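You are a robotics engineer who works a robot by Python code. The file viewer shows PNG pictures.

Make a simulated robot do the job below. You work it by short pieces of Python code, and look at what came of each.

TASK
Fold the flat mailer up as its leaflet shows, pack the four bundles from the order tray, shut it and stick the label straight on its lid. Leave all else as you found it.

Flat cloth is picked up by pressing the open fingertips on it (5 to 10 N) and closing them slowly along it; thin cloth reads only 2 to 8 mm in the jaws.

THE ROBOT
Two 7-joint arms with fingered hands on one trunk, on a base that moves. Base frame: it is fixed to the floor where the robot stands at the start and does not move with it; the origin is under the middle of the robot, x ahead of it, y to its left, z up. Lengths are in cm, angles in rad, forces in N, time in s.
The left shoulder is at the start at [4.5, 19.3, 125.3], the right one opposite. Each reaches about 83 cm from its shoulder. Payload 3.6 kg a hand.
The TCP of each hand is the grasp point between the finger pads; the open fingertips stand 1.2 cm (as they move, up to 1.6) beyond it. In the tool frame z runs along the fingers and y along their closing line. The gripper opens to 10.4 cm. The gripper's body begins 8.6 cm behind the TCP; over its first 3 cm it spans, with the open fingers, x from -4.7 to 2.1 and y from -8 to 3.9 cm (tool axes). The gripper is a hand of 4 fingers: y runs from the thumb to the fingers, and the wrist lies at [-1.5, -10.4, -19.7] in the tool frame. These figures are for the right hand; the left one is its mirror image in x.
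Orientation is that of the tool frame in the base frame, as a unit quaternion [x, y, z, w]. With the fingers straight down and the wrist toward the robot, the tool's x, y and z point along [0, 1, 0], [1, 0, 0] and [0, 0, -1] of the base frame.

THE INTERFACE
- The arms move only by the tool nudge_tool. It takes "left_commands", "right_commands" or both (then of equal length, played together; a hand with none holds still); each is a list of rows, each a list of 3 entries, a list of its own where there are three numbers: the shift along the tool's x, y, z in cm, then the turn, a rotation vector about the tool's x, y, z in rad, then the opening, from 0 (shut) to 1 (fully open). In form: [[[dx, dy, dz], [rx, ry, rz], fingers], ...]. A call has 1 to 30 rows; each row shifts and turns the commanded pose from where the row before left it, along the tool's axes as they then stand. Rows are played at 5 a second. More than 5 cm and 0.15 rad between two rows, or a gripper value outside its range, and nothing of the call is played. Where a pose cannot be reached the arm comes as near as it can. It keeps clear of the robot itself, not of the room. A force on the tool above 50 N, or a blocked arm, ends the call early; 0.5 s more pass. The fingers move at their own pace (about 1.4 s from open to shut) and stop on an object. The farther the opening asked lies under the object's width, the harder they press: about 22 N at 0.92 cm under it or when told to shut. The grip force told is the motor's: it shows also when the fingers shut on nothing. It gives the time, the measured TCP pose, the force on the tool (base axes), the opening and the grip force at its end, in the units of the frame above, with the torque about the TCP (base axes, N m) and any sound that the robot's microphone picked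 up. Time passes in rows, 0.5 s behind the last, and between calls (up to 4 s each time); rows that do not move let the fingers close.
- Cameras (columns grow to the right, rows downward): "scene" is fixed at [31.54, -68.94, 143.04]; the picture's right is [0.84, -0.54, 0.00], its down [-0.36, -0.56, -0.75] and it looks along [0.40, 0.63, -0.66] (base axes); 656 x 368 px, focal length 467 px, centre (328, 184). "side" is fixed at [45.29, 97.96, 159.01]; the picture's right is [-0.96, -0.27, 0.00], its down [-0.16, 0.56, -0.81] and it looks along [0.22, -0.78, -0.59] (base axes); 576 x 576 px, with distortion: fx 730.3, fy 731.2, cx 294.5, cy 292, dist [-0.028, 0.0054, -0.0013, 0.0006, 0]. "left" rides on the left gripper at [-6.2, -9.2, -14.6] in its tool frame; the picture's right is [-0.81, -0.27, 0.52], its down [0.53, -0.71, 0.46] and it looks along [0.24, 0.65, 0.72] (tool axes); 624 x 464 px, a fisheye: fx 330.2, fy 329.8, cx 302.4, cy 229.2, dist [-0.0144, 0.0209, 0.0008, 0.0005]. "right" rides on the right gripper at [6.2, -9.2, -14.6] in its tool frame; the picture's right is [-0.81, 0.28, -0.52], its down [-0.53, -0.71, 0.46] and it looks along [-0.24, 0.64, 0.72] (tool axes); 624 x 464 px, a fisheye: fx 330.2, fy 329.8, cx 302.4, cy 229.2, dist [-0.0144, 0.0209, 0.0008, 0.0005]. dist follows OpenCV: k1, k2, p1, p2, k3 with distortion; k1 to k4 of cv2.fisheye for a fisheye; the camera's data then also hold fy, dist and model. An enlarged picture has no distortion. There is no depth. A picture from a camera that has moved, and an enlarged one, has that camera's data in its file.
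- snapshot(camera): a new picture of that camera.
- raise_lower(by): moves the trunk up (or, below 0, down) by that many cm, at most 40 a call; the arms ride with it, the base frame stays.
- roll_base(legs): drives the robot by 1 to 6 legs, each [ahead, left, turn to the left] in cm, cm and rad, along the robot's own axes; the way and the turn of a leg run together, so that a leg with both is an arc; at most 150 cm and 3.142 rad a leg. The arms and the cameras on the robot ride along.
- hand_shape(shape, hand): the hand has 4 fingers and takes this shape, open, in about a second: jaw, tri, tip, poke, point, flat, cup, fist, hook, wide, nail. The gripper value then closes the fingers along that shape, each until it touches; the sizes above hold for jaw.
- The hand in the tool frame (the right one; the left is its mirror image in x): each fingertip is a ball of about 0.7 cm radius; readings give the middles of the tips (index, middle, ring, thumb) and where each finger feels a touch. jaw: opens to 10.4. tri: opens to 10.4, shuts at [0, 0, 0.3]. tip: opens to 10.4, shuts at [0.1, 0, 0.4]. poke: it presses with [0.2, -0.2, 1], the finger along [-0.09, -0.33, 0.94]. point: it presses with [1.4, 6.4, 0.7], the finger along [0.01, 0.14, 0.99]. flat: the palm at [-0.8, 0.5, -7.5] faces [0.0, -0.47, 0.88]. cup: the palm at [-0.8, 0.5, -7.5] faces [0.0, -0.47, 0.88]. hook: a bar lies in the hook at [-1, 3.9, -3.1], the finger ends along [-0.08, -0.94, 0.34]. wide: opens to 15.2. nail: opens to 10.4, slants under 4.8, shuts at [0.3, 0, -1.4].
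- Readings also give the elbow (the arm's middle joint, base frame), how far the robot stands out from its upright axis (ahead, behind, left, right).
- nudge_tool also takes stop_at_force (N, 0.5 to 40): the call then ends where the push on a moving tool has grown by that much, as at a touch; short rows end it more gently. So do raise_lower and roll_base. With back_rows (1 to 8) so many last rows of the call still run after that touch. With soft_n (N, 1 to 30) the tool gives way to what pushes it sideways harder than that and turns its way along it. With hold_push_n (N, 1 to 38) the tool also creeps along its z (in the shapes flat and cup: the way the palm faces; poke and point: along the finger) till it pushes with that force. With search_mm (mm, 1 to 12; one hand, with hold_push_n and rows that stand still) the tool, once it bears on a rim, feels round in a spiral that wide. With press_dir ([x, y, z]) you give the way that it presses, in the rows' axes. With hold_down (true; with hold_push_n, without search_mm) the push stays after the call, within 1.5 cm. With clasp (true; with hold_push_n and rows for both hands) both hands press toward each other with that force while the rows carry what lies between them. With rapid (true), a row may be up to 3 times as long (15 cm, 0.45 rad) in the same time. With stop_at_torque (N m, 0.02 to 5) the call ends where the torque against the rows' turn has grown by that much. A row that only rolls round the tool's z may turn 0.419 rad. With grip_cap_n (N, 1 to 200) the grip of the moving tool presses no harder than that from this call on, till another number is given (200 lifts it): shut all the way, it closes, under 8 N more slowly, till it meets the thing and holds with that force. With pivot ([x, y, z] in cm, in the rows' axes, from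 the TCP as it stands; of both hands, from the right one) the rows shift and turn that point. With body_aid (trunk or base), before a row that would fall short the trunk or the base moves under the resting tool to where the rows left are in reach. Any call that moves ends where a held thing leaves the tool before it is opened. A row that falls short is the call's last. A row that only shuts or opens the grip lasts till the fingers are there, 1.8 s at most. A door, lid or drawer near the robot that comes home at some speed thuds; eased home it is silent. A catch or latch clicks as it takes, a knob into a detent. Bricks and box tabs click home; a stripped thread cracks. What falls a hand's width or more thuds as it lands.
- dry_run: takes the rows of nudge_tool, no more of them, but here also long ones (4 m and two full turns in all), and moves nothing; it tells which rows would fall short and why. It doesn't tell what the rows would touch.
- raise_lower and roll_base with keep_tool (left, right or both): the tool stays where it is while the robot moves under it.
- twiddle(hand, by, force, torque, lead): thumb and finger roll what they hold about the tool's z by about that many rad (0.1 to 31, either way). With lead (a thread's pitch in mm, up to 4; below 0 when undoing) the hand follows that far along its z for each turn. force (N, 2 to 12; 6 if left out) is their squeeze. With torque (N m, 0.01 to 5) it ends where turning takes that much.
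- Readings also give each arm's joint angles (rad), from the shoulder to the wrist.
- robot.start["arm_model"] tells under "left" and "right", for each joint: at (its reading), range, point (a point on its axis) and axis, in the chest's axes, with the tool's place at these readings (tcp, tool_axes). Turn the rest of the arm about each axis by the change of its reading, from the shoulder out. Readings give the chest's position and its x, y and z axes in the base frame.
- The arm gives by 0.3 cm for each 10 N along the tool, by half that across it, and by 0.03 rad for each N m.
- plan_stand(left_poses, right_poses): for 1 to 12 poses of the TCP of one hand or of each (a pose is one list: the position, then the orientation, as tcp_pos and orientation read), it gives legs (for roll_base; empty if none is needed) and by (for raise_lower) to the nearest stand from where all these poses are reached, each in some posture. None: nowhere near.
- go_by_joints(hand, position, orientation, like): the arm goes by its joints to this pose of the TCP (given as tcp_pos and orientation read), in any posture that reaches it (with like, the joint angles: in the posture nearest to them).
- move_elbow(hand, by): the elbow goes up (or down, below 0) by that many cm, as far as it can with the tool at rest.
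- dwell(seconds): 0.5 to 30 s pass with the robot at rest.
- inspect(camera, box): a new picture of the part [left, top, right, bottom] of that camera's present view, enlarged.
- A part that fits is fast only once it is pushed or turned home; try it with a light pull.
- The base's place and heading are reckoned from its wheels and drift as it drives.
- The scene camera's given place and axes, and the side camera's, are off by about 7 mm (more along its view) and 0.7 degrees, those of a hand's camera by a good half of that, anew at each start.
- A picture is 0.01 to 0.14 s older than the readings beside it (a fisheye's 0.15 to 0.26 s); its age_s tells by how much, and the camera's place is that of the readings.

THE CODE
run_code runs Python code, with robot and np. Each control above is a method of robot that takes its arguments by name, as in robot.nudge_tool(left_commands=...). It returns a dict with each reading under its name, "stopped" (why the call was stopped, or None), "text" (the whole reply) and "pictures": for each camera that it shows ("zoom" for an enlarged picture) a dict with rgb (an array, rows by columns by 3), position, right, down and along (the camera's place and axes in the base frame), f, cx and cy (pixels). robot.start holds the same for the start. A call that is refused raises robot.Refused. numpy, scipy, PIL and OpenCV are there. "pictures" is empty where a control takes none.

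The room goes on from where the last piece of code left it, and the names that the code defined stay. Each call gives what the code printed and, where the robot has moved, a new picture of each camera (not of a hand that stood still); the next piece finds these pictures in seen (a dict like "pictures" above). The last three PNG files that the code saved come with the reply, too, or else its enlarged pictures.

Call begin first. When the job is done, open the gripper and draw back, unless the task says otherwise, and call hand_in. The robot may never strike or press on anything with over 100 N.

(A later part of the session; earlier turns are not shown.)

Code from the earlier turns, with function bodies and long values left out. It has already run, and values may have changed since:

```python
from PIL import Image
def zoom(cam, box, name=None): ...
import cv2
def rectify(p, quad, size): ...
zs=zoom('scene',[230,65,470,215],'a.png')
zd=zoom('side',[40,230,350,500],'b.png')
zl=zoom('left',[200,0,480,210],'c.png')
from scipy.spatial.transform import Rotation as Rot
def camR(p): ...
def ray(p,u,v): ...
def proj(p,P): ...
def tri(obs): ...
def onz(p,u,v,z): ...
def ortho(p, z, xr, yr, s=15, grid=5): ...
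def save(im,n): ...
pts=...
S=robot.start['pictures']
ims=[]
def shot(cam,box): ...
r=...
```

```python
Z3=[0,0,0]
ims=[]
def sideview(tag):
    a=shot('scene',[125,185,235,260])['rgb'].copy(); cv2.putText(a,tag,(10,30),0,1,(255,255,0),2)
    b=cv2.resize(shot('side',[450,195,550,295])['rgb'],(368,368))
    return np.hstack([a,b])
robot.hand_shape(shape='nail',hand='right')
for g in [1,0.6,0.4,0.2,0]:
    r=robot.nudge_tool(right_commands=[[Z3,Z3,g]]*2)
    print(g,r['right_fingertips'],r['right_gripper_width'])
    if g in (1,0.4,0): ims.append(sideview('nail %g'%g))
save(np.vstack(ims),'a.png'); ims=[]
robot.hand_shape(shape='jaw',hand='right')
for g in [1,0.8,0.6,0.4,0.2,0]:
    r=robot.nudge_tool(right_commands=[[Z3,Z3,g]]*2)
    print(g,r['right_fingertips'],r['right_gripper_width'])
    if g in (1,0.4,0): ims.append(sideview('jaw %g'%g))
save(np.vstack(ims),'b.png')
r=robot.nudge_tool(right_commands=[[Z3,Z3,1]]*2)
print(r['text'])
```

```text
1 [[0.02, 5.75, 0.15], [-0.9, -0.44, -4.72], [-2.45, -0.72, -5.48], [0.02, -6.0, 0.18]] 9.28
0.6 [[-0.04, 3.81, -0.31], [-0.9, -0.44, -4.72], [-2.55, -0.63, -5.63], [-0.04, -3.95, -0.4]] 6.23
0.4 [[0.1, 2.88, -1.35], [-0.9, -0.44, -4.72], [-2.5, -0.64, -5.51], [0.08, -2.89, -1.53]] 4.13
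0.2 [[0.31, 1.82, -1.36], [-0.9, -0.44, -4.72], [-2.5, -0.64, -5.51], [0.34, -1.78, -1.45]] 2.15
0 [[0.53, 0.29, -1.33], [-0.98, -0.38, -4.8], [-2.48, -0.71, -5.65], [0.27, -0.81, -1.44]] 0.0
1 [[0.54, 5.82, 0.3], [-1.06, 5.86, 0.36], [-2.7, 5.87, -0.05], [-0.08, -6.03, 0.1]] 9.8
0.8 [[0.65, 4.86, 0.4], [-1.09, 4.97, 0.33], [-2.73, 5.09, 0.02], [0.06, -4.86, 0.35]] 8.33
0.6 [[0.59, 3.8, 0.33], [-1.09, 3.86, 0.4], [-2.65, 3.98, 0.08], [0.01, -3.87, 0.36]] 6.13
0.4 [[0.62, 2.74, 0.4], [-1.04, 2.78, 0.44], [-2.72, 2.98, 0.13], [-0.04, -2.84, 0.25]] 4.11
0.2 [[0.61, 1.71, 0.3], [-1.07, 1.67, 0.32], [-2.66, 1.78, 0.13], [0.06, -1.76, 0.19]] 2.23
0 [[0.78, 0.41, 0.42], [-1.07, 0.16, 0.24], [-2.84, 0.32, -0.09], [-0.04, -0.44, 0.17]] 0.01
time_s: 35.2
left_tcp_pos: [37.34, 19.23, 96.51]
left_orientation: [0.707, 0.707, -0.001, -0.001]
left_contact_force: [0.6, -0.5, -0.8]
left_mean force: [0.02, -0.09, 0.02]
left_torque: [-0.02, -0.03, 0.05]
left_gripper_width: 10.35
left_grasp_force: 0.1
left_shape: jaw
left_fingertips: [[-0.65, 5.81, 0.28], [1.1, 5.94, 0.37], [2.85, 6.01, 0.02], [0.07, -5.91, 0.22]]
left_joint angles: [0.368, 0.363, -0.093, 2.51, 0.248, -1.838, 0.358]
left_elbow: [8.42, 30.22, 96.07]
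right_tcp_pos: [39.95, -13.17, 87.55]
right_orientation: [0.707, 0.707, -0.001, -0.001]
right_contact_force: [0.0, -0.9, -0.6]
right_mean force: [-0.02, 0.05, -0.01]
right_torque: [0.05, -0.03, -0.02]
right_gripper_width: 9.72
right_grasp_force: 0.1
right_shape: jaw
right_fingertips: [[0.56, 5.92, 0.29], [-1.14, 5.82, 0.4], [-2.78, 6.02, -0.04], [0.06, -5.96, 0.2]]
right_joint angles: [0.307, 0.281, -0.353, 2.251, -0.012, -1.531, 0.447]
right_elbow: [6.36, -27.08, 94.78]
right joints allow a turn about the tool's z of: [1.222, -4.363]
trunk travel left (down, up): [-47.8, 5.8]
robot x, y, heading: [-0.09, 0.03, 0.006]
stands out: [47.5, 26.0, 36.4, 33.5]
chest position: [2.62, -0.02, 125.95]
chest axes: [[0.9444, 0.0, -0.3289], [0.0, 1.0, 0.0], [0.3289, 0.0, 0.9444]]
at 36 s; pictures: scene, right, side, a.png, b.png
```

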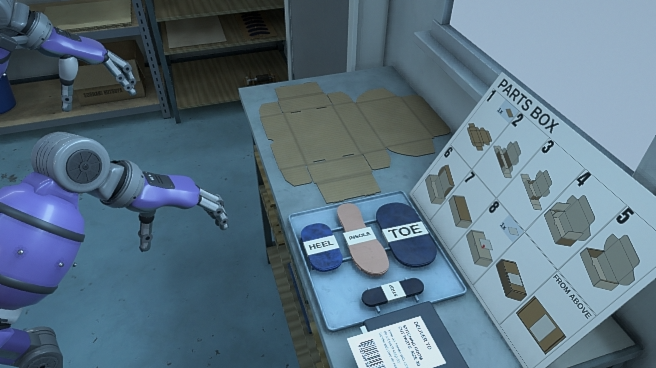

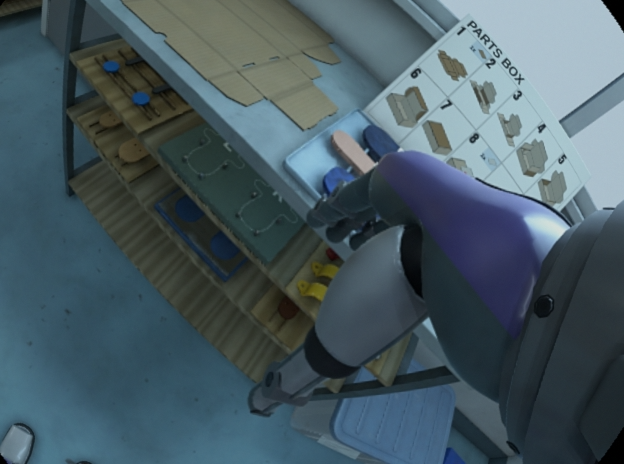

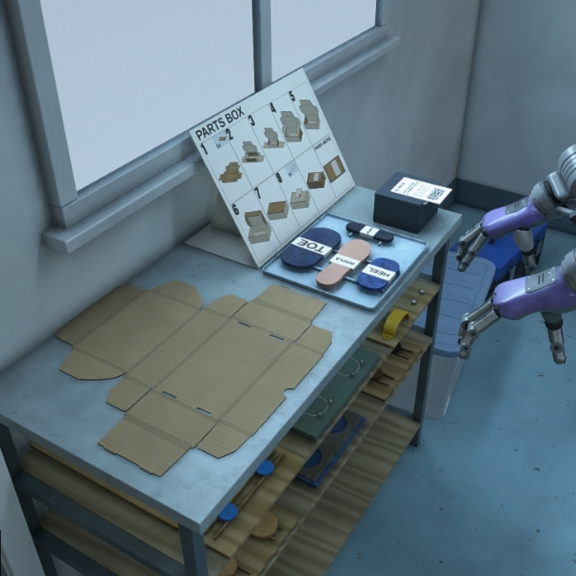

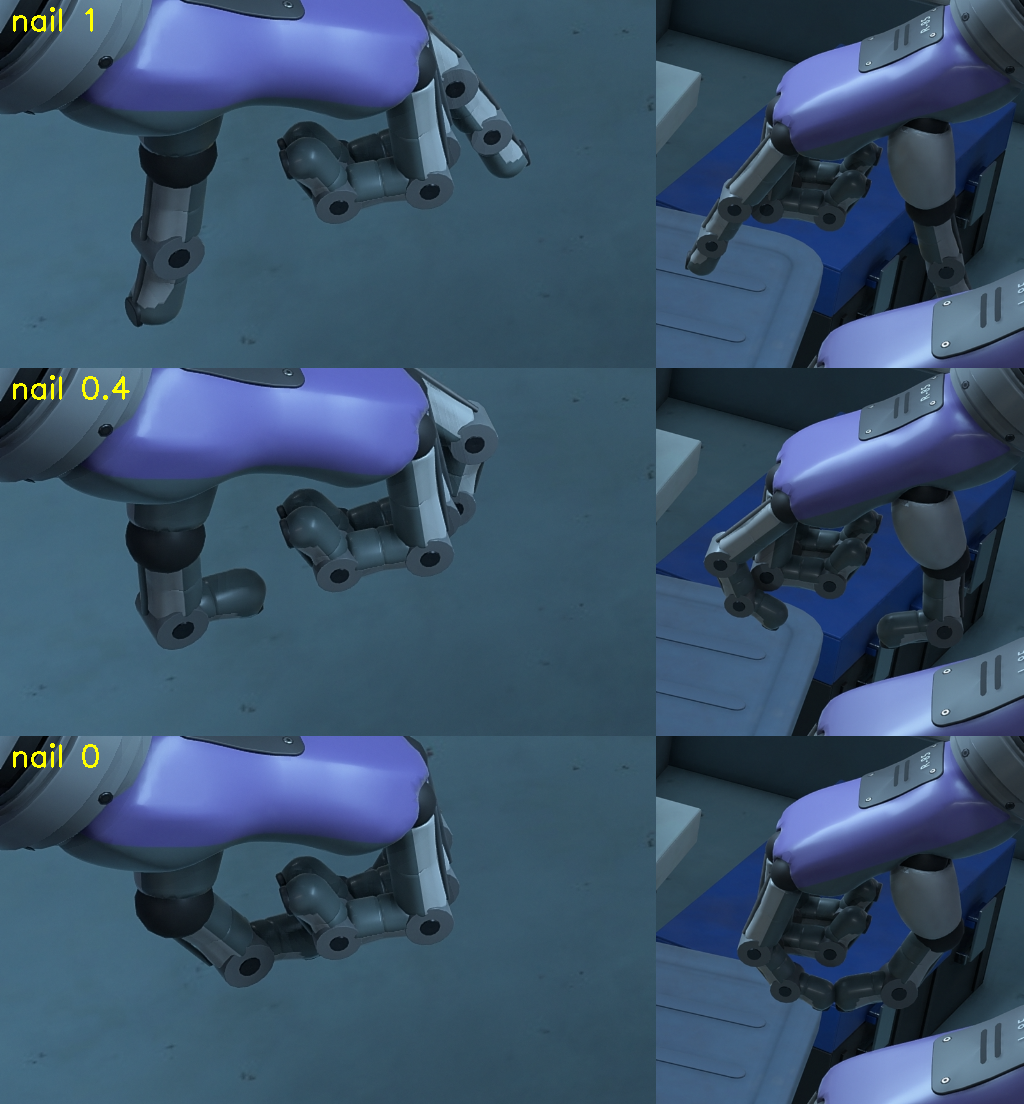

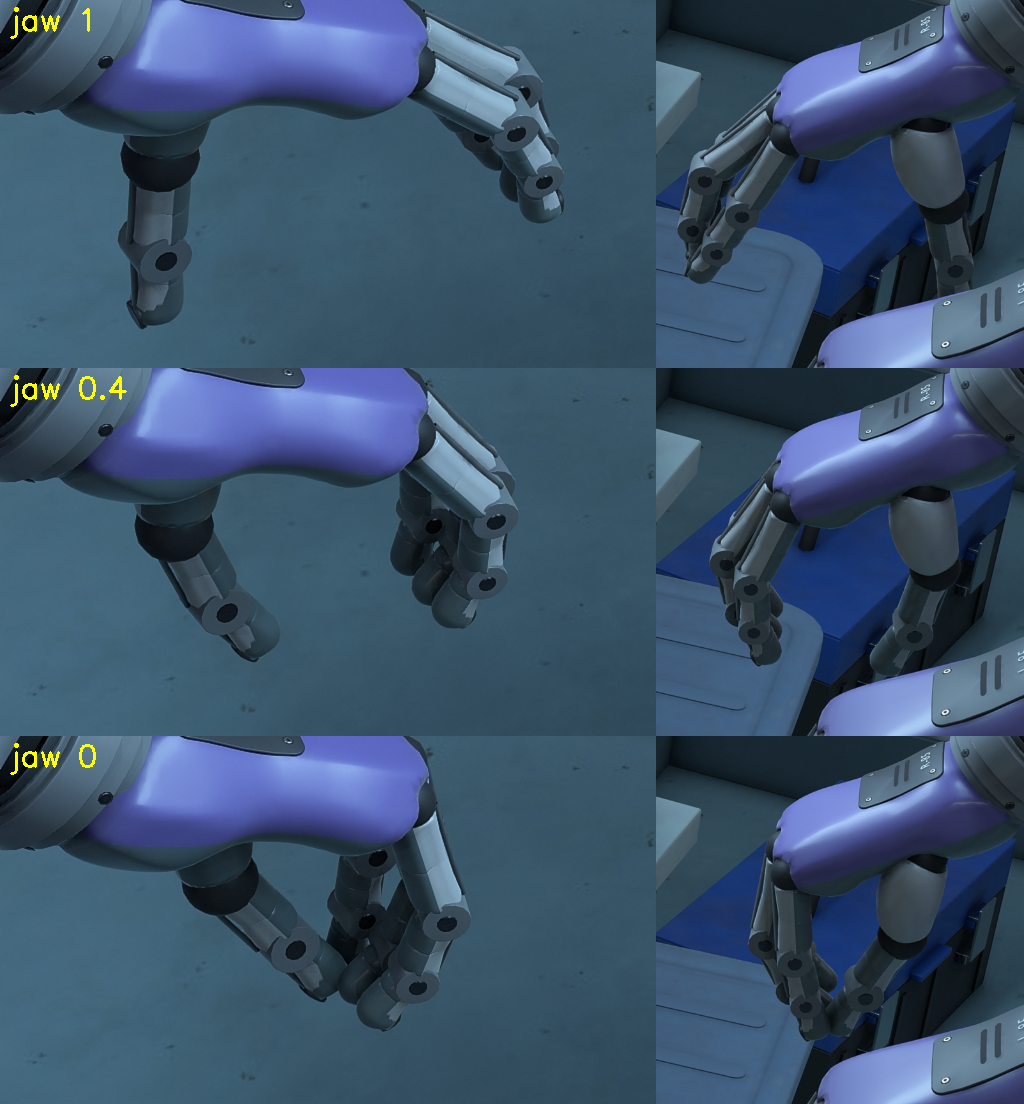

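```python
from scipy.optimize import least_squares
from scipy.spatial.transform import Slerp
A=np.array
TH=-0.2665; O=A([81.4,12.0,76.3])
RW=Rot.from_euler('z',TH).as_matrix()
def w2b(p): return O+A(p,float)@RW.T
def b2w(p): return (A(p,float)-O)@RW
RD=A([[0,1,0],[1,0,0],[0,0,-1.]])
def ori(yaw=0,pitch=0,roll=0):
    return Rot.from_euler('ZYX',[yaw,-pitch,roll],degrees=True).as_matrix()@RD
def ypr(R):
    e=Rot.from_matrix(R@RD.T).as_euler('ZYX',degrees=True); return A([e[0],-e[1],e[2]])
ST={}
def upd(r):
    ST.update({k:v for k,v in r.items() if k not in('pictures',)})
    for h in('left','right'):
        for k in list(ST):
            if k.startswith(h) and k not in r: ST.pop(k)
    return r
upd(r)
def meas(h): return b2w(ST[h+'_tcp_pos']), RW.T@Rot.from_quat(ST[h+'_orientation']).as_matrix()
def tips(h):
    p,R=meas(h); return p+A(ST[h+'_fingertips'])@R.T
AM=robot.start['arm_model']
def fk(h,q,full=False):
    m=AM[h]; R=np.eye(3); t=np.zeros(3); pts=[]
    for i in range(7):
        a=A(m['axis'][i]);a=a/np.linalg.norm(a); p=A(m['point'][i]); pts.append(R@p+t)
        Ri=Rot.from_rotvec(a*(q[i]-m['at'][i])).as_matrix()
        t=t+R@(p-Ri@p); R=R@Ri
    P=R@A(m['tcp'])+t; Rt=R@A(m['tool_axes']).T
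    return (P,Rt,A(pts)) if full else (P,Rt)
def chestW(): return b2w(ST['chest position']), RW.T@A(ST['chest axes']).T
def ik(h,p,R,q0=None,chest=None):
    cp,cR=chest if chest is not None else chestW()
    pc=cR.T@(A(p,float)-cp); Rc=cR.T@R
    rg=A(AM[h]['range']); q0=A(q0 if q0 is not None else ST[h+'_joint angles'],float); q0=np.clip(q0,rg[:,0]+0.03,rg[:,1]-0.03)
    def f(q):
        P,Rt=fk(h,q); return np.r_[P-pc,30*Rot.from_matrix(Rt@Rc.T).as_rotvec(),0.15*(q-q0)]
    s=least_squares(f,q0,bounds=(rg[:,0]+0.02,rg[:,1]-0.02),max_nfev=60)
    P,Rt,pts=fk(h,s.x,True)
    return s.x,np.linalg.norm(s.fun[:6]),pts@cR.T+cp
print(b2w(ST['chest position']), meas('left')[0], meas('right')[0])
cR0=A(ST['chest axes']).T
for d in (45,52,60):
  ch=(A([-d+2.7,0,125.95-76.3]),cR0)
  for name,h,p,o in [('hold','left',(0,5,1),(0,0,0)),('hold yaw','left',(0,5,1),(-60,10,0)),('side','left',(0,22,1),(-90,30,0)),('side0','left',(0,22,1),(-90,0,0)),('front','right',(-14,0,-1),(0,70,0)),('lid','right',(25,0,1),(0,20,0)),('out','left',(0,11,6),(90,0,0))]:
    q,e,pts=ik(h,p,ori(*o),chest=ch); print(d,name,q,round(e,2),pts[3],pts[5])
```

```text
[-72.83 -32.34  49.65] [-44.41  -4.63  20.21] [-33.36 -35.2   11.25]
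45 hold [ 0.4   0.08 -0.49  1.74 -0.22 -1.2   0.54] 0.0 [-35.76  20.26  18.02] [-10.44   6.51  20.72]
45 hold yaw [ 0.46  0.2  -0.27  1.59  0.84 -1.1  -0.91] 0.0 [-33.64  24.61  18.87] [-5.55 17.62 18.61]
45 side [ 0.93  0.3   0.34  0.54  1.06 -1.81 -2.11] 0.02 [-21.5   29.33  26.12] [ 1.49 40.89 12.88]
45 side0 [ 0.7   0.38 -0.11  1.24  1.04 -1.6  -1.58] 0.01 [-27.31  30.59  22.88] [ 1.5  32.43 20.73]
45 front [ 0.46  0.13 -1.66  0.94 -1.65 -1.76  2.31] 0.01 [-36.83 -20.37  17.88] [-36.1   -1.5   -4.07]
45 lid [ 1.25 -0.22 -0.87  0.2  -0.6  -0.36  1.44] 1.28 [-15.57 -10.36  32.08] [ 7.4  -2.01 16.56]
45 out [ 0.66 -0.24 -0.33  1.44 -0.78 -1.99  1.71] 0.0 [-28.16  10.97  21.37] [-1.51  0.56 25.72]
52 hold [ 0.6   0.02 -0.45  1.48 -0.16 -1.13  0.49] 0.0 [-36.69  18.64  19.55] [-10.44   6.51  20.72]
52 hold yaw [ 0.68  0.09 -0.19  1.27  0.84 -1.11 -1.05] 0.0 [-34.14  21.64  20.7 ] [-5.56 17.62 18.61]
52 side [ 1.18  0.38 -0.44  0.2   1.72 -1.58 -2.19] 3.42 [-23.68  29.78  31.44] [-1.73 39.47 15.26]
52 side0 [ 1.01  0.25 -0.02  0.75  0.85 -1.57 -1.79] 0.01 [-26.17  27.03  27.3 ] [ 1.49 32.43 20.73]
52 front [ 0.57  0.09 -1.64  0.85 -1.56 -1.67  2.38] 0.01 [-40.18 -19.18  18.5 ] [-36.1   -1.5   -4.07]
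52 lid [ 1.31 -0.18 -1.04  0.19 -0.36 -0.32  1.39] 6.87 [-21.47 -11.27  33.32] [ 2.49 -3.85 18.86]
52 out [ 0.94 -0.19 -0.38  1.06 -0.56 -1.91  1.85] 0.0 [-27.98  12.28  25.42] [-1.51  0.56 25.72]
60 hold [ 0.86 -0.05 -0.4   1.07 -0.11 -0.98  0.45] 0.0 [-37.45  16.55  23.46] [-10.44   6.51  20.72]
60 hold yaw [ 1.02 -0.02 -0.03  0.7   0.81 -1.04 -1.31] 0.01 [-33.31  18.58  26.78] [-5.56 17.61 18.62]
60 side [ 1.25  0.34 -0.32  0.2   1.58 -1.48 -2.13] 8.44 [-30.23  28.78  32.95] [-6.96 37.57 18.16]
60 side0 [ 1.36  0.25 -0.51  0.2   1.25 -1.3  -1.93] 3.75 [-28.    25.52  35.15] [-2.66 31.28 22.41]
60 front [ 0.7  -0.03 -1.63  0.58 -1.48 -1.55  2.54] 0.01 [-44.41 -15.5   19.89] [-36.11  -1.5   -4.06]
60 lid [ 1.32 -0.19 -0.4   0.19 -0.72 -0.26  1.11] 13.52 [-28.57 -12.1   34.48] [-3.77 -5.47 21.1 ]
60 out [ 1.41 -0.26 -0.47  0.2  -0.29 -1.53  2.04] 1.09 [-28.03   9.82  37.03] [-2.7   1.04 26.13]
at 36 s; pictures: none, as the robot has not moved
```

```python
CMD={}; GR={'left':1.0,'right':1.0}
def sync(h=None):
    for k in ([h] if h else ['left','right']): CMD[k]=meas(k)
sync()
def brief(r=None,hands=('left','right')):
    if ST.get('stopped'): print('STOPPED:',ST['stopped'])
    for h in hands:
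        p,R=meas(h); F=RW.T@A(ST.get(h+'_mean force',ST[h+'_contact_force']))
        ex={k[len(h)+1:]:v for k,v in ST.items() if k.startswith(h) and 'touch' in k}
        print(h[0].upper(),p,'ypr',ypr(R).round(0),'F',F.round(1),'w',ST[h+'_gripper_width'],'gf',ST[h+'_grasp_force'],'dcmd',(CMD[h][0]-p).round(2),ex or '')
KNOWN=('time_s','left_','right_','trunk travel','robot x','stands out','chest ','left joints','right joints')
def extra(r):
    for l in r['text'].split('\n'):
        if l and not l.startswith(KNOWN): print('  >>',l)
def interp(h,wps,step,astep):
    # wps: list of (p,R,g); returns number of rows for each segment
    p0,R0=CMD[h]; out=[]
    for p,R,g in wps:
        p=p0 if p is None else A(p,float); R=R0 if R is None else R
        n=max(1,int(np.ceil(max(np.linalg.norm(p-p0)/step,np.linalg.norm(Rot.from_matrix(R0.T@R).as_rotvec())/astep)-1e-6)))
        out.append((p0,R0,p,R,g,n)); p0,R0=p,R
    return out
def poses(segs,ns,g0):
    P=[]
    for (p0,R0,p,R,g,_),n in zip(segs,ns):
        rv=Rot.from_matrix(R0.T@R).as_rotvec(); g=g0 if g is None else g
        for i in range(1,n+1): P.append((p0+(p-p0)*i/n,R0@Rot.from_rotvec(rv*i/n).as_matrix(),g))
        g0=g
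    return P
def torows(start,P):
    p0,R0=start; rows=[]
    for p,R,g in P:
        rows.append([[float(x) for x in R0.T@(p-p0)],[float(x) for x in Rot.from_matrix(R0.T@R).as_rotvec()],float(g)]); p0,R0=p,R
    return rows
def norm(w):
    if w is None: return None
    if isinstance(w,tuple): w=[w]
    return [tuple(x)+(None,)*(3-len(x)) for x in w]
def move(L=None,R=None,step=2.5,astep=0.1,still=0,quiet=False,dry=False,**kw):
    W={h:norm(w) for h,w in(('left',L),('right',R)) if w is not None}
    segs={h:interp(h,w,step,astep) for h,w in W.items()}
    ns=np.max([[s[5] for s in segs[h]] for h in W],0)
    P={h:poses(segs[h],ns,GR[h]) for h in W}
    for h in P: P[h]+= [P[h][-1]]*still
    N=len(next(iter(P.values()))); nch=int(np.ceil(N/30)); sz=int(np.ceil(N/nch))
    if dry:
        r=robot.dry_run(**{h+'_commands':torows(CMD[h],P[h][nch-1::nch]) for h in W}); print(r['text']); return r
    for i in range(0,N,sz):
        r=upd(robot.nudge_tool(**{h+'_commands':torows(CMD[h],P[h][i:i+sz]) for h in W},**kw))
        extra(r)
        for h in W:
            p,Rr,g=P[h][i:i+sz][-1]; CMD[h]=(p,Rr); GR[h]=g
            if r['stopped'] or 'hold_push_n' in kw or 'soft_n' in kw: sync(h)
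        if r['stopped']: break
    if not quiet: brief(hands=list(W))
    return r
def shape(h,s):
    r=upd(robot.hand_shape(shape=s,hand=h)); GR[h]=1.0; extra(r); return r
def drive(legs,**kw):
    r=upd(robot.roll_base(legs=legs,**kw)); extra(r); sync(); print(ST['robot x, y, heading'],r['stopped']); return r
def baseW():
    x,y,t=ST['robot x, y, heading']; return b2w([x,y,76.3])[:2],t-TH
move(R=(meas('right')[0]+[0,-2,9],None))
tgt=w2b([-46,0,0]); x,y,t=ST['robot x, y, heading']; d=(tgt-[x,y,0])@RW
print(d)
drive([[0,0,TH-t],[0,float(d[1]),0],[float(d[0]),0,0]])
brief(); print(baseW(), ST['stands out'])
```

```text
R [-33.37 -37.1   20.21] ypr [15. -0.  0.] F [0.5 0.4 0.7] w 9.72 gf 0.1 dcmd [ 0.01 -0.1   0.04] 
[29.46 33.01 76.3 ]
[36.37, 22.88, -0.271] None
L [-8.9  18.39 20.22] ypr [-0. -0.  0.] F [-0.6 -0.2 -0.3] w 10.35 gf 0.1 dcmd [0. 0. 0.] 
R [ -6.98 -15.92  20.03] ypr [-0.  0.  0.] F [ 0.1  0.2 -0.6] w 9.72 gf 0.0 dcmd [0. 0. 0.] 
(array([-46.31,  -1.36]), -0.004500000000000004) [47.0, 26.0, 36.4, 33.6]
at 46 s; pictures: scene, right, left, side
```

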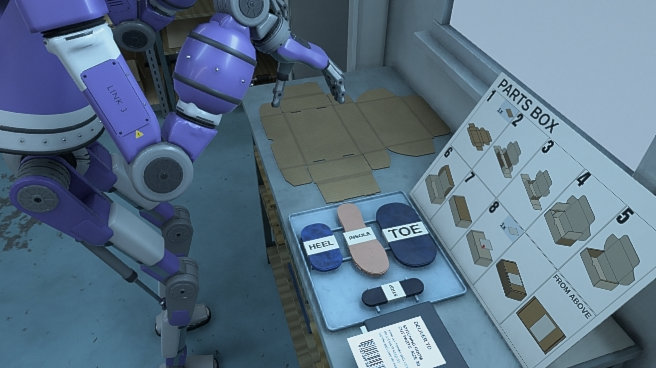

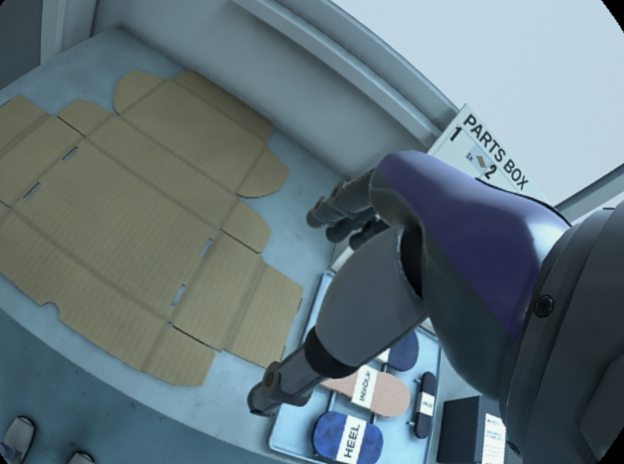

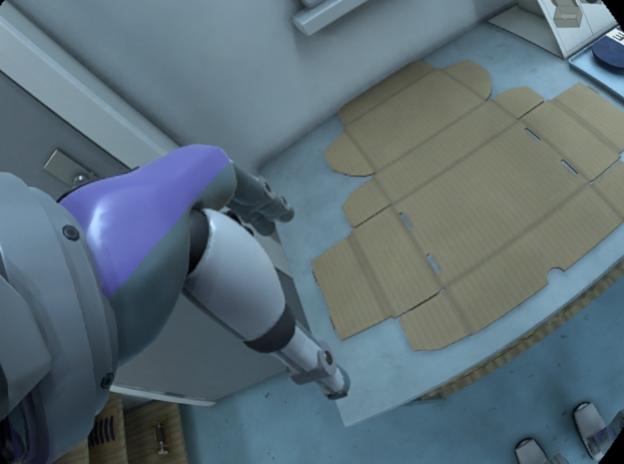

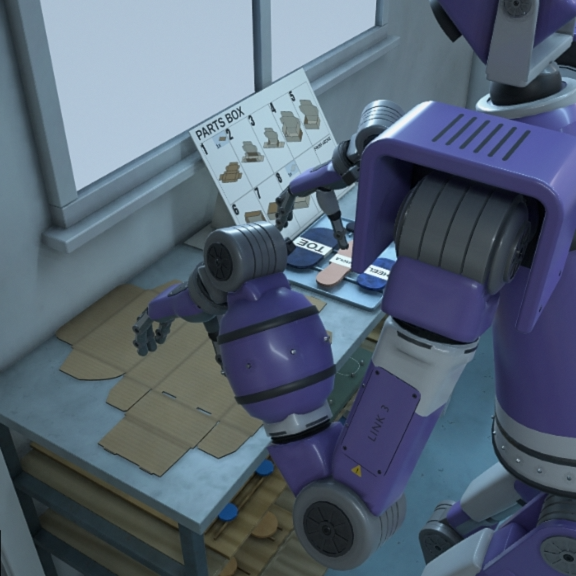

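```python
CORR={}
def toW(p,name):
    q=dict(p); q['name']=name
    pos=b2w(p['position']); M=camR(p)@RW   # rows: right, down, along in W
    q['pos0']=pos; q['M0']=M
    return applyc(q)
def applyc(q,c=None):
    c=CORR.get(q['name'],np.zeros(6)) if c is None else c
    M=Rot.from_rotvec(c[3:]).as_matrix()@q['M0']
    q['position']=q['pos0']+q['M0'].T@c[:3]; q['right'],q['down'],q['along']=M
    return q
def snap(cam): return toW(robot.snapshot(camera=cam)['pictures'][cam],cam)
def zm(cam,box): return toW(robot.inspect(camera=cam,box=[float(b) for b in box])['pictures']['zoom'],cam)
V=[]
def both():
    robot.dwell(seconds=0.5)
    V.append(snap('left'));V.append(snap('right'))
both()
move(L=((-4,20,13),ori(-25,0,0)),R=((-4,-16,14),ori(25,0,0)));both()
move(L=((2,20,18),ori(-50,-10,0)),R=((0,-16,20),ori(45,-10,0)));both()
move(L=((4,16,14),ori(10,-15,0)),R=((2,-12,14),ori(-5,-15,0)));both()
move(L=((-6,14,24),ori(0,10,10)),R=((-6,-14,24),ori(0,10,-10)));both()
ims=[ortho(v,0.3,(-20,36),(-30,30),8) for v in V]
save(np.vstack([np.hstack(ims[0::2][:4]),np.hstack(ims[1::2][:4])]),'a.png')
```

```text
L [-4.19 20.06 13.03] ypr [-25.  -0.  -0.] F [-0.1  0.3  0.4] w 10.35 gf 0.0 dcmd [ 0.19 -0.06 -0.03] 
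R [ -4.06 -16.1   14.14] ypr [25.  0. -0.] F [ 0.4 -0.7  0. ] w 9.72 gf 0.1 dcmd [ 0.06  0.1  -0.14] 
L [ 1.82 19.99 17.91] ypr [-50. -10.  -0.] F [-0.1 -0.3 -0.4] w 10.35 gf 0.0 dcmd [0.18 0.01 0.09] 
R [ -0.08 -15.93  19.85] ypr [ 45. -10.  -0.] F [ 0.1 -0.8 -0.7] w 9.72 gf 0.1 dcmd [ 0.08 -0.07  0.15] 
L [ 3.96 15.87 13.98] ypr [ 10. -15.  -0.] F [ 0.1  0.3 -0.3] w 10.35 gf 0.1 dcmd [0.04 0.13 0.02] 
R [  1.97 -11.93  13.95] ypr [ -5. -15.  -0.] F [-0.5 -0.2 -0.3] w 9.72 gf 0.1 dcmd [ 0.03 -0.07  0.05] 
L [-6.13 14.02 23.84] ypr [-0. 10. 10.] F [ 0.2  0.3 -0.7] w 10.35 gf 0.2 dcmd [ 0.13 -0.02  0.16] 
R [ -6.03 -13.93  23.89] ypr [  0.  10. -10.] F [ 0.4 -0.2  0.7] w 9.72 gf 0.2 dcmd [ 0.03 -0.07  0.11]
at 66 s; pictures: scene, right, left, side, a.png
```

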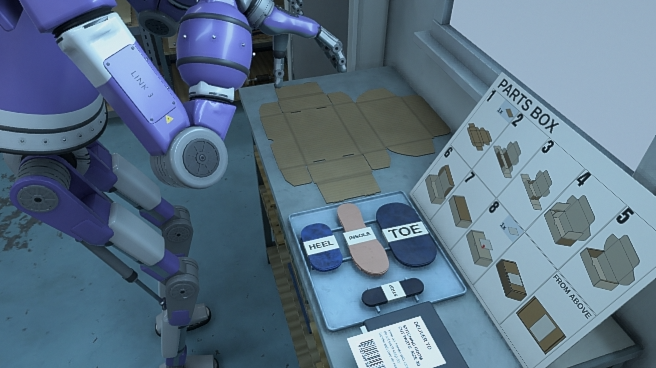

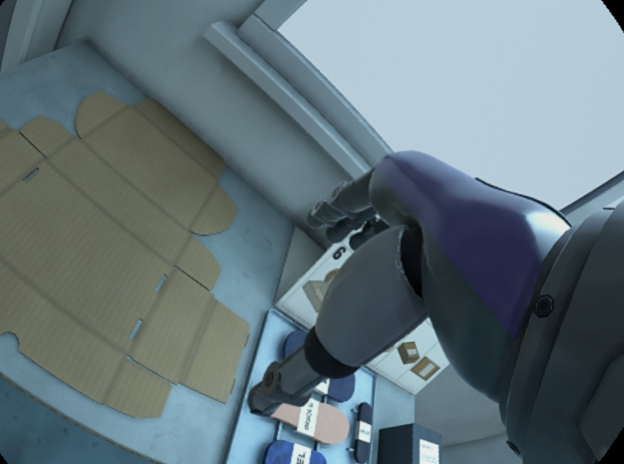

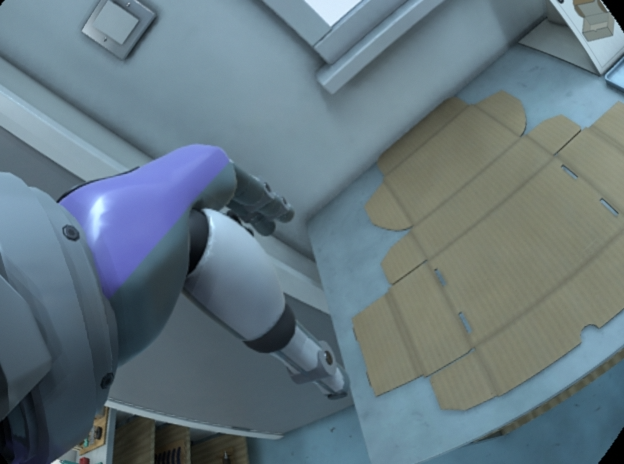

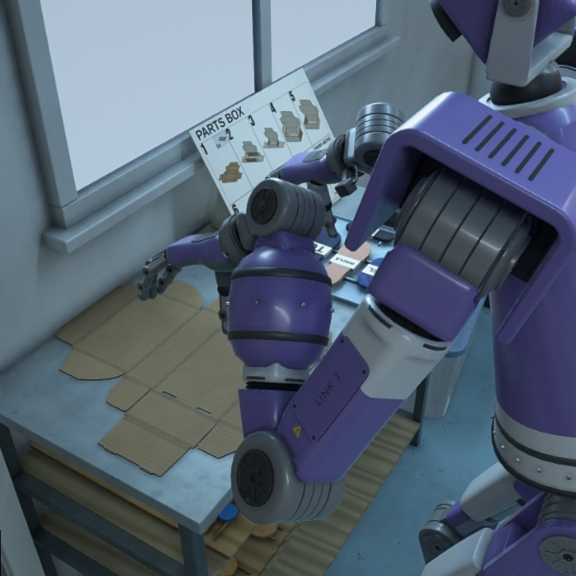

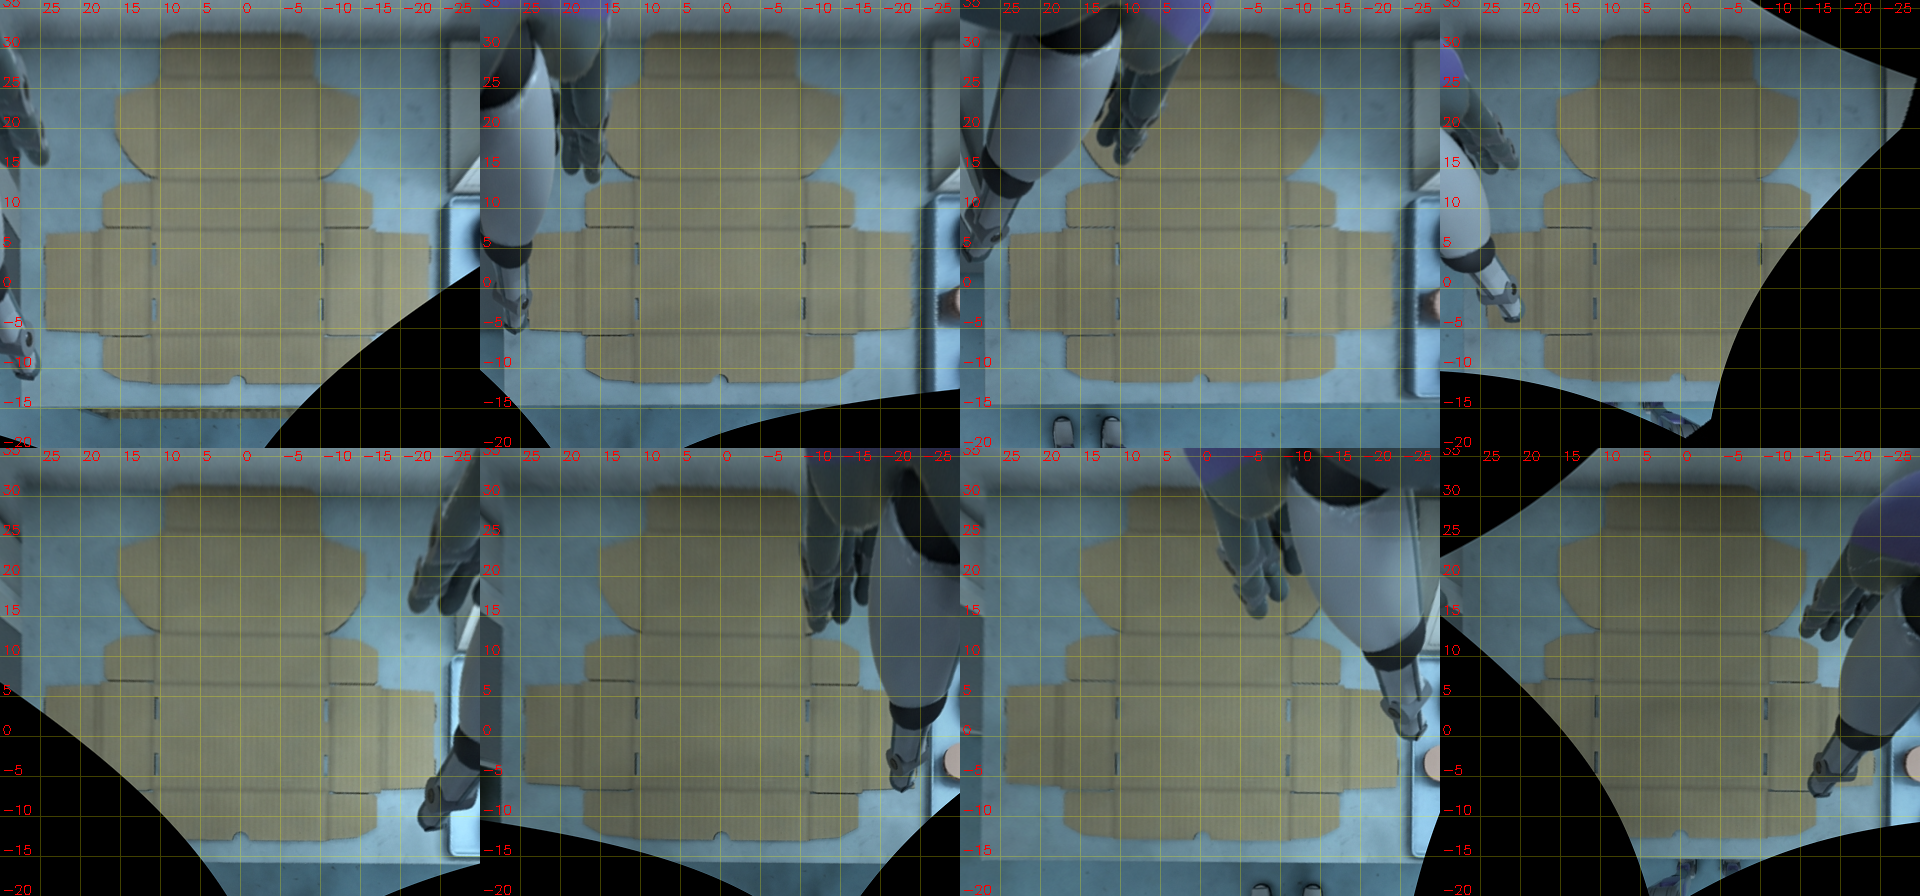

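```python
FX=[toW(zs,'scene'),toW(zd,'side')]
ALL=V+FX
def cardm(im):
    f=im.astype(np.float32); c=(f[...,0]-f[...,2])/(f[...,0]+f[...,2]+20)
    return np.clip((c+0.15)/0.2,0,1).astype(np.float32)
s=12; xr=(-20,36); yr=(-30,30)
feat=[(-10.2,17),(-11.3,0.2),(-10.2,-16.5),(-5.3,24.3),(6.8,24.3),(7.3,17.8),(12,17),(13.6,10.8),(24.5,15.3),(26,10.2),(-5.2,-23.7),(6.8,-23.7),(7.3,-17),(12,-16.3),(13.6,-10.2),(24.5,-14.8),(26,-9.3),(4.3,10.7),(-2.5,10.7),(4.3,-10.3),(-2.5,-10.3),(-5.7,17.8),(-5.7,-17)]
def px(u,v): return int(round((yr[1]-v)*s)),int(round((xr[1]-u)*s))
ORT=[ortho(v,0.3,xr,yr,s,0) for v in ALL]
CM=[cardm(o) for o in ORT]
obs=[]
for j,(u,v) in enumerate(feat):
    c,r_=px(u,v); h=24
    ref=0 if not(u<-3 and v<-12) else 2
    T=CM[ref][r_-h:r_+h,c-h:c+h]
    for i,vw in enumerate(ALL):
        m=22; Sx=CM[i][r_-h-m:r_+h+m,c-h-m:c+h+m]
        res=cv2.matchTemplate(Sx,T,cv2.TM_CCOEFF_NORMED); _,mx,_,loc=cv2.minMaxLoc(res)
        if mx>0.88 and 0<loc[0]<2*m and 0<loc[1]<2*m and (ORT[i][r_-h:r_+h,c-h:c+h].sum(2)>5).all():
            a,b=loc; dx=0.5*(res[b,a-1]-res[b,a+1])/(res[b,a-1]-2*res[b,a]+res[b,a+1]); dy=0.5*(res[b-1,a]-res[b+1,a])/(res[b-1,a]-2*res[b,a]+res[b+1,a])
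            P=[u-(b+dy-m)/s,v-(a+dx-m)/s,0.3]; obs.append((i,j,proj(vw,P)[0]))
print(len(obs),np.bincount([o[0] for o in obs]))
names=['left','right','scene','side']
dirs=[(i,j,ALL[i]['M0']@ray(ALL[i],*uv)[1]) for i,j,uv in obs]
def resid(x):
    c={n:x[6*k:6*k+6] for k,n in enumerate(names)}; z=x[24]; P=x[25:].reshape(-1,2)
    cams=[applyc(dict(v),c[v['name']]) for v in ALL]; out=[]
    for i,j,d in dirs:
        q=cams[i]; dd=camR(q).T@d; X=q['position']+dd*(z-q['position'][2])/dd[2]; out+=list((X[:2]-P[j])/0.1)
    for n in names:
        sg=(0.4,0.007) if n in('left','right') else (1.2,0.015)
        out+=list(c[n][:3]/sg[0])+list(c[n][3:]/sg[1])
    out+=list(((P-A(feat))/5).ravel())
    return A(out)
x0=np.r_[np.zeros(24),0.3,A(feat).ravel()]
sol=least_squares(resid,x0,loss='soft_l1')
print('z',sol.x[24],'rms',np.sqrt(np.mean(sol.fun[:2*len(dirs)]**2))*0.1)
for k,n in enumerate(names): CORR[n]=sol.x[6*k:6*k+6]; print(n,CORR[n][:3],np.degrees(CORR[n][3:]))
for v in ALL: applyc(v)
save(ortho(V[4],sol.x[24],(-18,34),(-28,30),20,5),'a.png')
```

```text
228 [20 19 22 18 21 21 14 15 18 16 22 22]
z 0.03807278140557938 rms 0.10972086067944611
left [ 0.05  0.27 -0.69] [-0.23 -0.49 -0.38]
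right [ 0.07 -0.32  0.1 ] [ 0.33 -0.26  0.41]
scene [-1.05 -0.36  0.23] [ 0.09 -0.86 -0.19]
side [0.21 0.1  0.29] [ 0.02 -0.03 -0.04]
at 66 s; pictures: a.png
```

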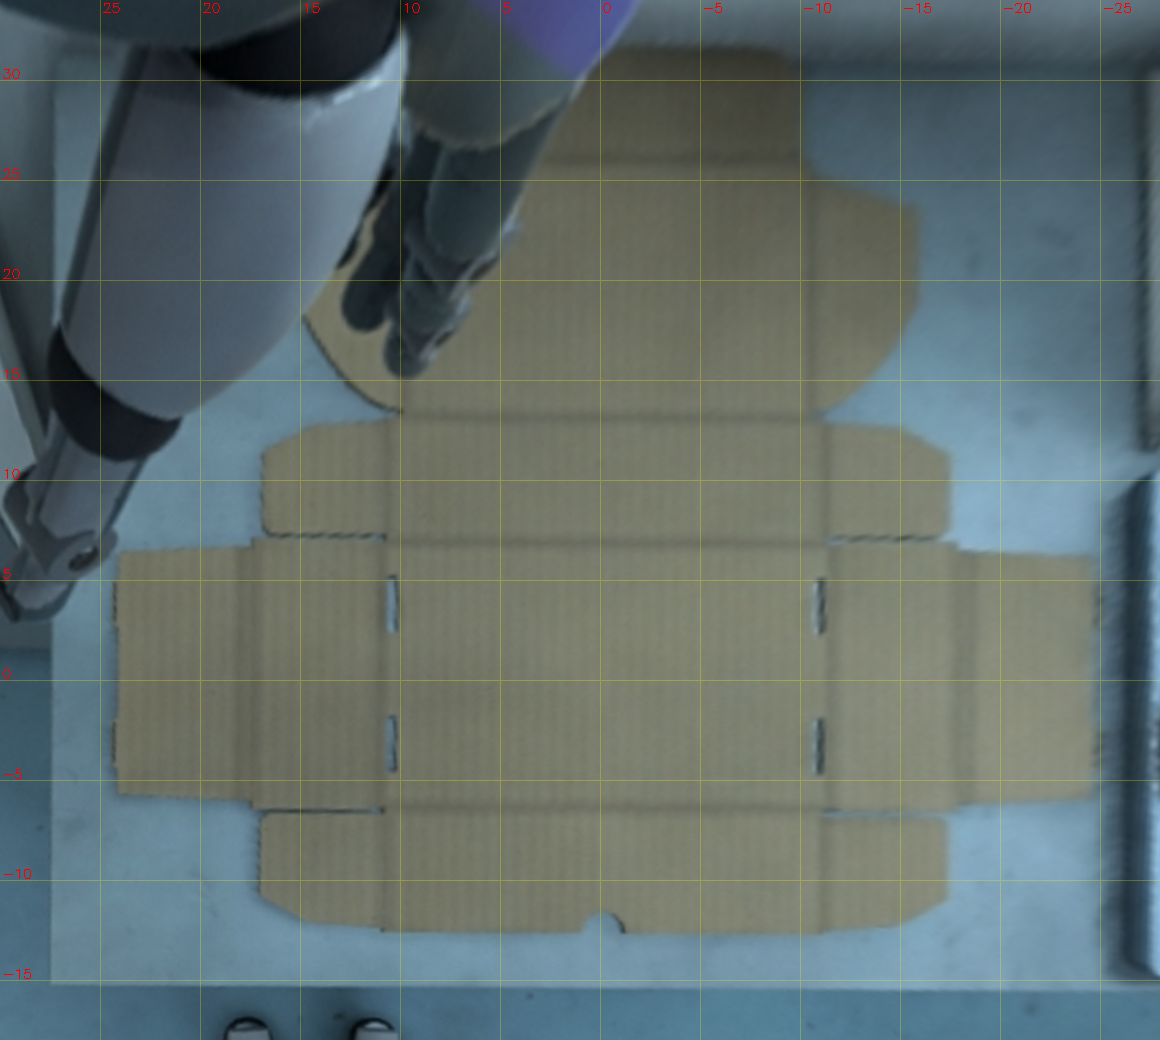

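```python
move(L=((1,6,5),ori(-55,0,0),0.6),R=((-10,-16,14),ori(20,0,0)))
r=move(L=((1,6,0.3),None),step=0.3,stop_at_force=3)
print(tips('left')); print(r['text'])
```

```text
L [0.87 6.14 5.15] ypr [-55.  -0.  -0.] F [-0.3 -0.2 -0.3] w 6.33 gf 0.1 dcmd [ 0.13 -0.14 -0.15] 
R [-10.05 -15.92  14.04] ypr [20.  0. -0.] F [-0.4 -0.   0.2] w 9.72 gf 0.1 dcmd [ 0.05 -0.08 -0.04] 
  >> stopped in row 15 (left hand): the force on the tool changed by as much as was asked; the commanded pose now lies on the row's line, as far along as the tool got
STOPPED: stopped in row 15 (left hand): the force on the tool changed by as much as was asked; the commanded pose now lies on the row's line, as far along as the tool got
L [1.03 5.88 1.09] ypr [-55.   0.  -0.] F [-0.5 -0.1  0.8] w 6.33 gf 0.2 dcmd [0. 0. 0.] {'touch': [None, [0.83, 3.84, 1.18], None, None]}
[[ 2.73  2.38  0.74]
 [ 4.09  3.4   0.66]
 [ 5.43  4.21  1.07]
 [-1.15  9.04  0.83]]
time_s: 74.3
left_tcp_pos: [83.94, 17.4, 77.39]
left_orientation: [0.985, 0.173, -0.001, 0.001]
left_contact_force: [-0.5, 0.0, 0.8]
left_torque: [-0.05, 0.0, 0.02]
left_gripper_width: 6.33
left_grasp_force: 0.2
left_shape: jaw
left_fingertips: [[-0.63, 3.84, 0.36], [1.07, 3.79, 0.43], [2.64, 3.9, 0.02], [0.04, -3.84, 0.25]]
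left_touch: [-, [0.83, 3.84, 1.18], -, -]
left_joint angles: [0.742, 0.454, -0.716, 1.529, 0.85, -0.969, -0.422]
left_elbow: [62.0, 48.79, 99.88]
right_tcp_pos: [67.49, -0.7, 90.35]
right_orientation: [0.678, 0.735, 0.0, 0.001]
right_contact_force: [0.3, -0.2, 0.5]
right_torque: [0.0, 0.0, 0.01]
right_gripper_width: 9.72
right_grasp_force: 0.1
right_shape: jaw
right_fingertips: [[0.56, 5.92, 0.29], [-1.14, 5.82, 0.4], [-2.78, 6.02, -0.04], [0.06, -5.96, 0.2]]
right_joint angles: [0.314, 0.684, -0.363, 2.403, 0.426, -1.401, 0.412]
right_elbow: [32.63, -14.8, 100.5]
left joints allow a turn about the tool's z of: [1.571, -2.269]
trunk travel left (down, up): [-47.8, 5.8]
robot x, y, heading: [36.41, 22.87, -0.271]
stands out: [54.2, 26.0, 39.0, 45.5]
chest position: [38.92, 22.8, 125.93]
chest axes: [[0.9105, -0.2507, -0.329], [0.2654, 0.9641, 0.0], [0.3172, -0.0873, 0.9443]]
stopped in row 15 (left hand): the force on the tool changed by as much as was asked; the commanded pose now lies on the row's line, as far along as the tool got
at 75 s; pictures: scene, right, left, side
```

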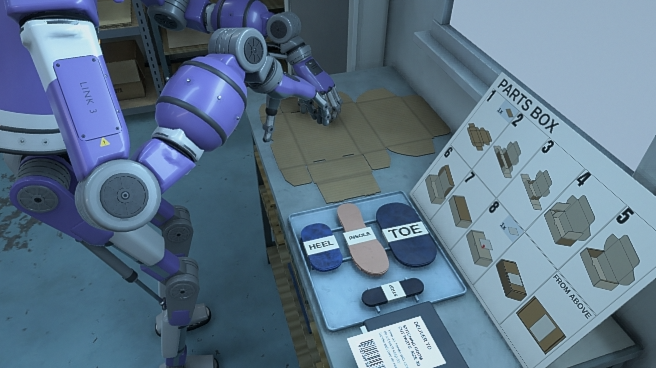

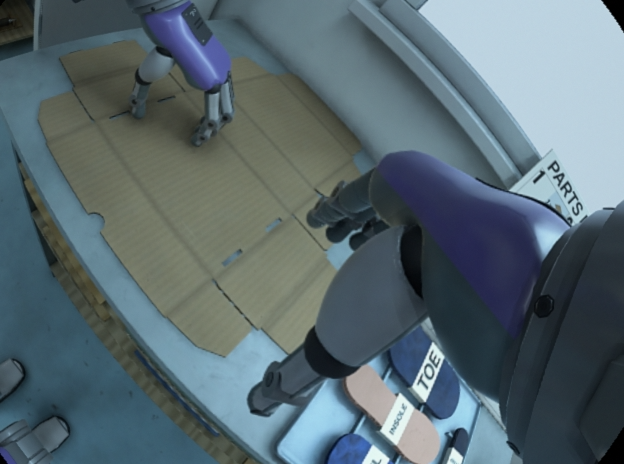

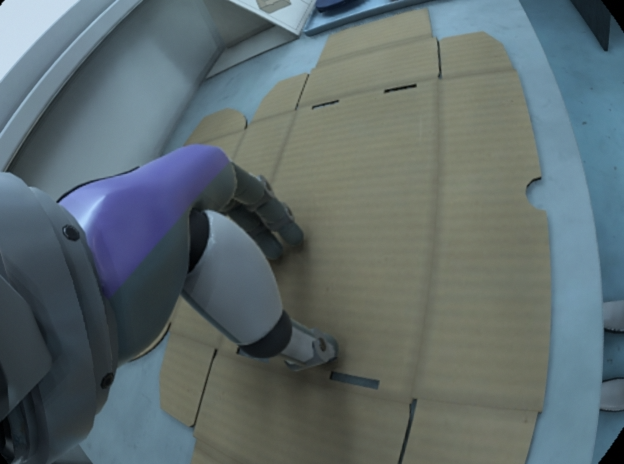

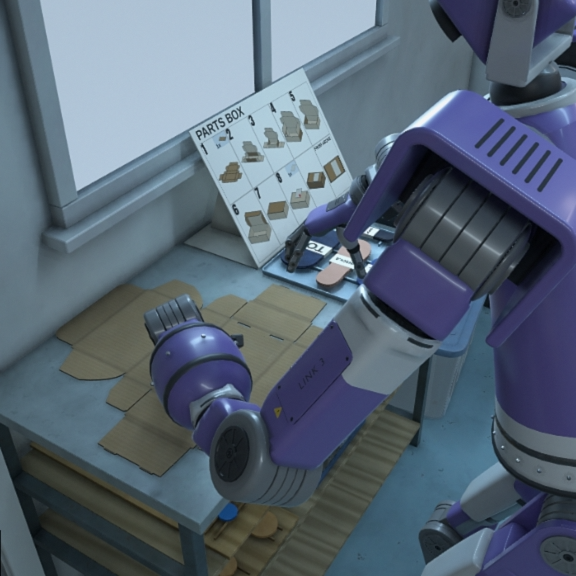

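```python
def hold(h,n=6):
    r=upd(robot.nudge_tool(**{h+'_commands':[[Z3,Z3,GR[h]]]*5},hold_push_n=n,hold_down=True)); extra(r); sync(h); brief(hands=[h]); return r
def at(pt_tool,pw,R): return A(pw,float)-R@A(pt_tool,float)
hold('left',7)
shape('right','nail')
R1=ori(15,7,0)
move(R=(at((0.3,-1.8,-1.45),(-14.0,-6,3),R1),R1,0.2),still=4)
print(tips('right'))
r=move(R=(at((0.3,-1.8,-1.45),(-14.0,-6,0),R1),R1),step=0.2,stop_at_force=2.5)
print(tips('right'))
def look(cam,P,half=60):
    p=snap(cam); u,v=proj(p,P)[0]; H,Wd=p['rgb'].shape[:2]
    hx=half*(1.78 if cam=='scene' else 1); 
    u=np.clip(u,hx,Wd-hx); v=np.clip(v,half,H-half)
    return zm(cam,[u-hx,v-half,u+hx,v+half])
a=look('left',(-13,-6,1),50); b=look('scene',(-13,-6,1),31); c=look('right',(-13,-6,1),70)
save(a['rgb'],'a.png');save(b['rgb'],'b.png');save(c['rgb'],'c.png')
```

```text
L [1.04 5.89 1.07] ypr [-55.   0.  -0.] F [-0.1 -0.2  5.7] w 6.34 gf 0.1 dcmd [0. 0. 0.] {'touch': [None, [0.84, 3.79, 1.22], None, [-0.41, -4.37, 1.3]]}
R [-11.89  -5.77   1.67] ypr [15.  7. -0.] F [ 0.1 -0.1  0. ] w 2.14 gf 0.0 dcmd [-0.14 -0.01  0.11] 
[[-10.43  -5.1    3.21]
 [-12.58  -6.86   6.31]
 [-12.57  -8.6    7.09]
 [-13.91  -6.1    2.96]]
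  >> stopped in row 15 (right hand): the force on the tool changed by as much as was asked; the commanded pose now lies on the row's line, as far along as the tool got
STOPPED: stopped in row 15 (right hand): the force on the tool changed by as much as was asked; the commanded pose now lies on the row's line, as far along as the tool got
R [-12.03  -5.65  -0.76] ypr [15.  7.  0.] F [ 0.1 -0.8  1.7] w 2.04 gf 0.1 dcmd [0. 0. 0.] {'touch': [[0.55, 1.4, -0.63], None, None, [0.0, -2.03, -0.69]]}
[[-10.54  -4.94   0.73]
 [-12.71  -6.74   3.88]
 [-12.71  -8.48   4.65]
 [-13.95  -5.98   0.59]]
at 86 s; pictures: scene, right, side, a.png, b.png, c.png
```

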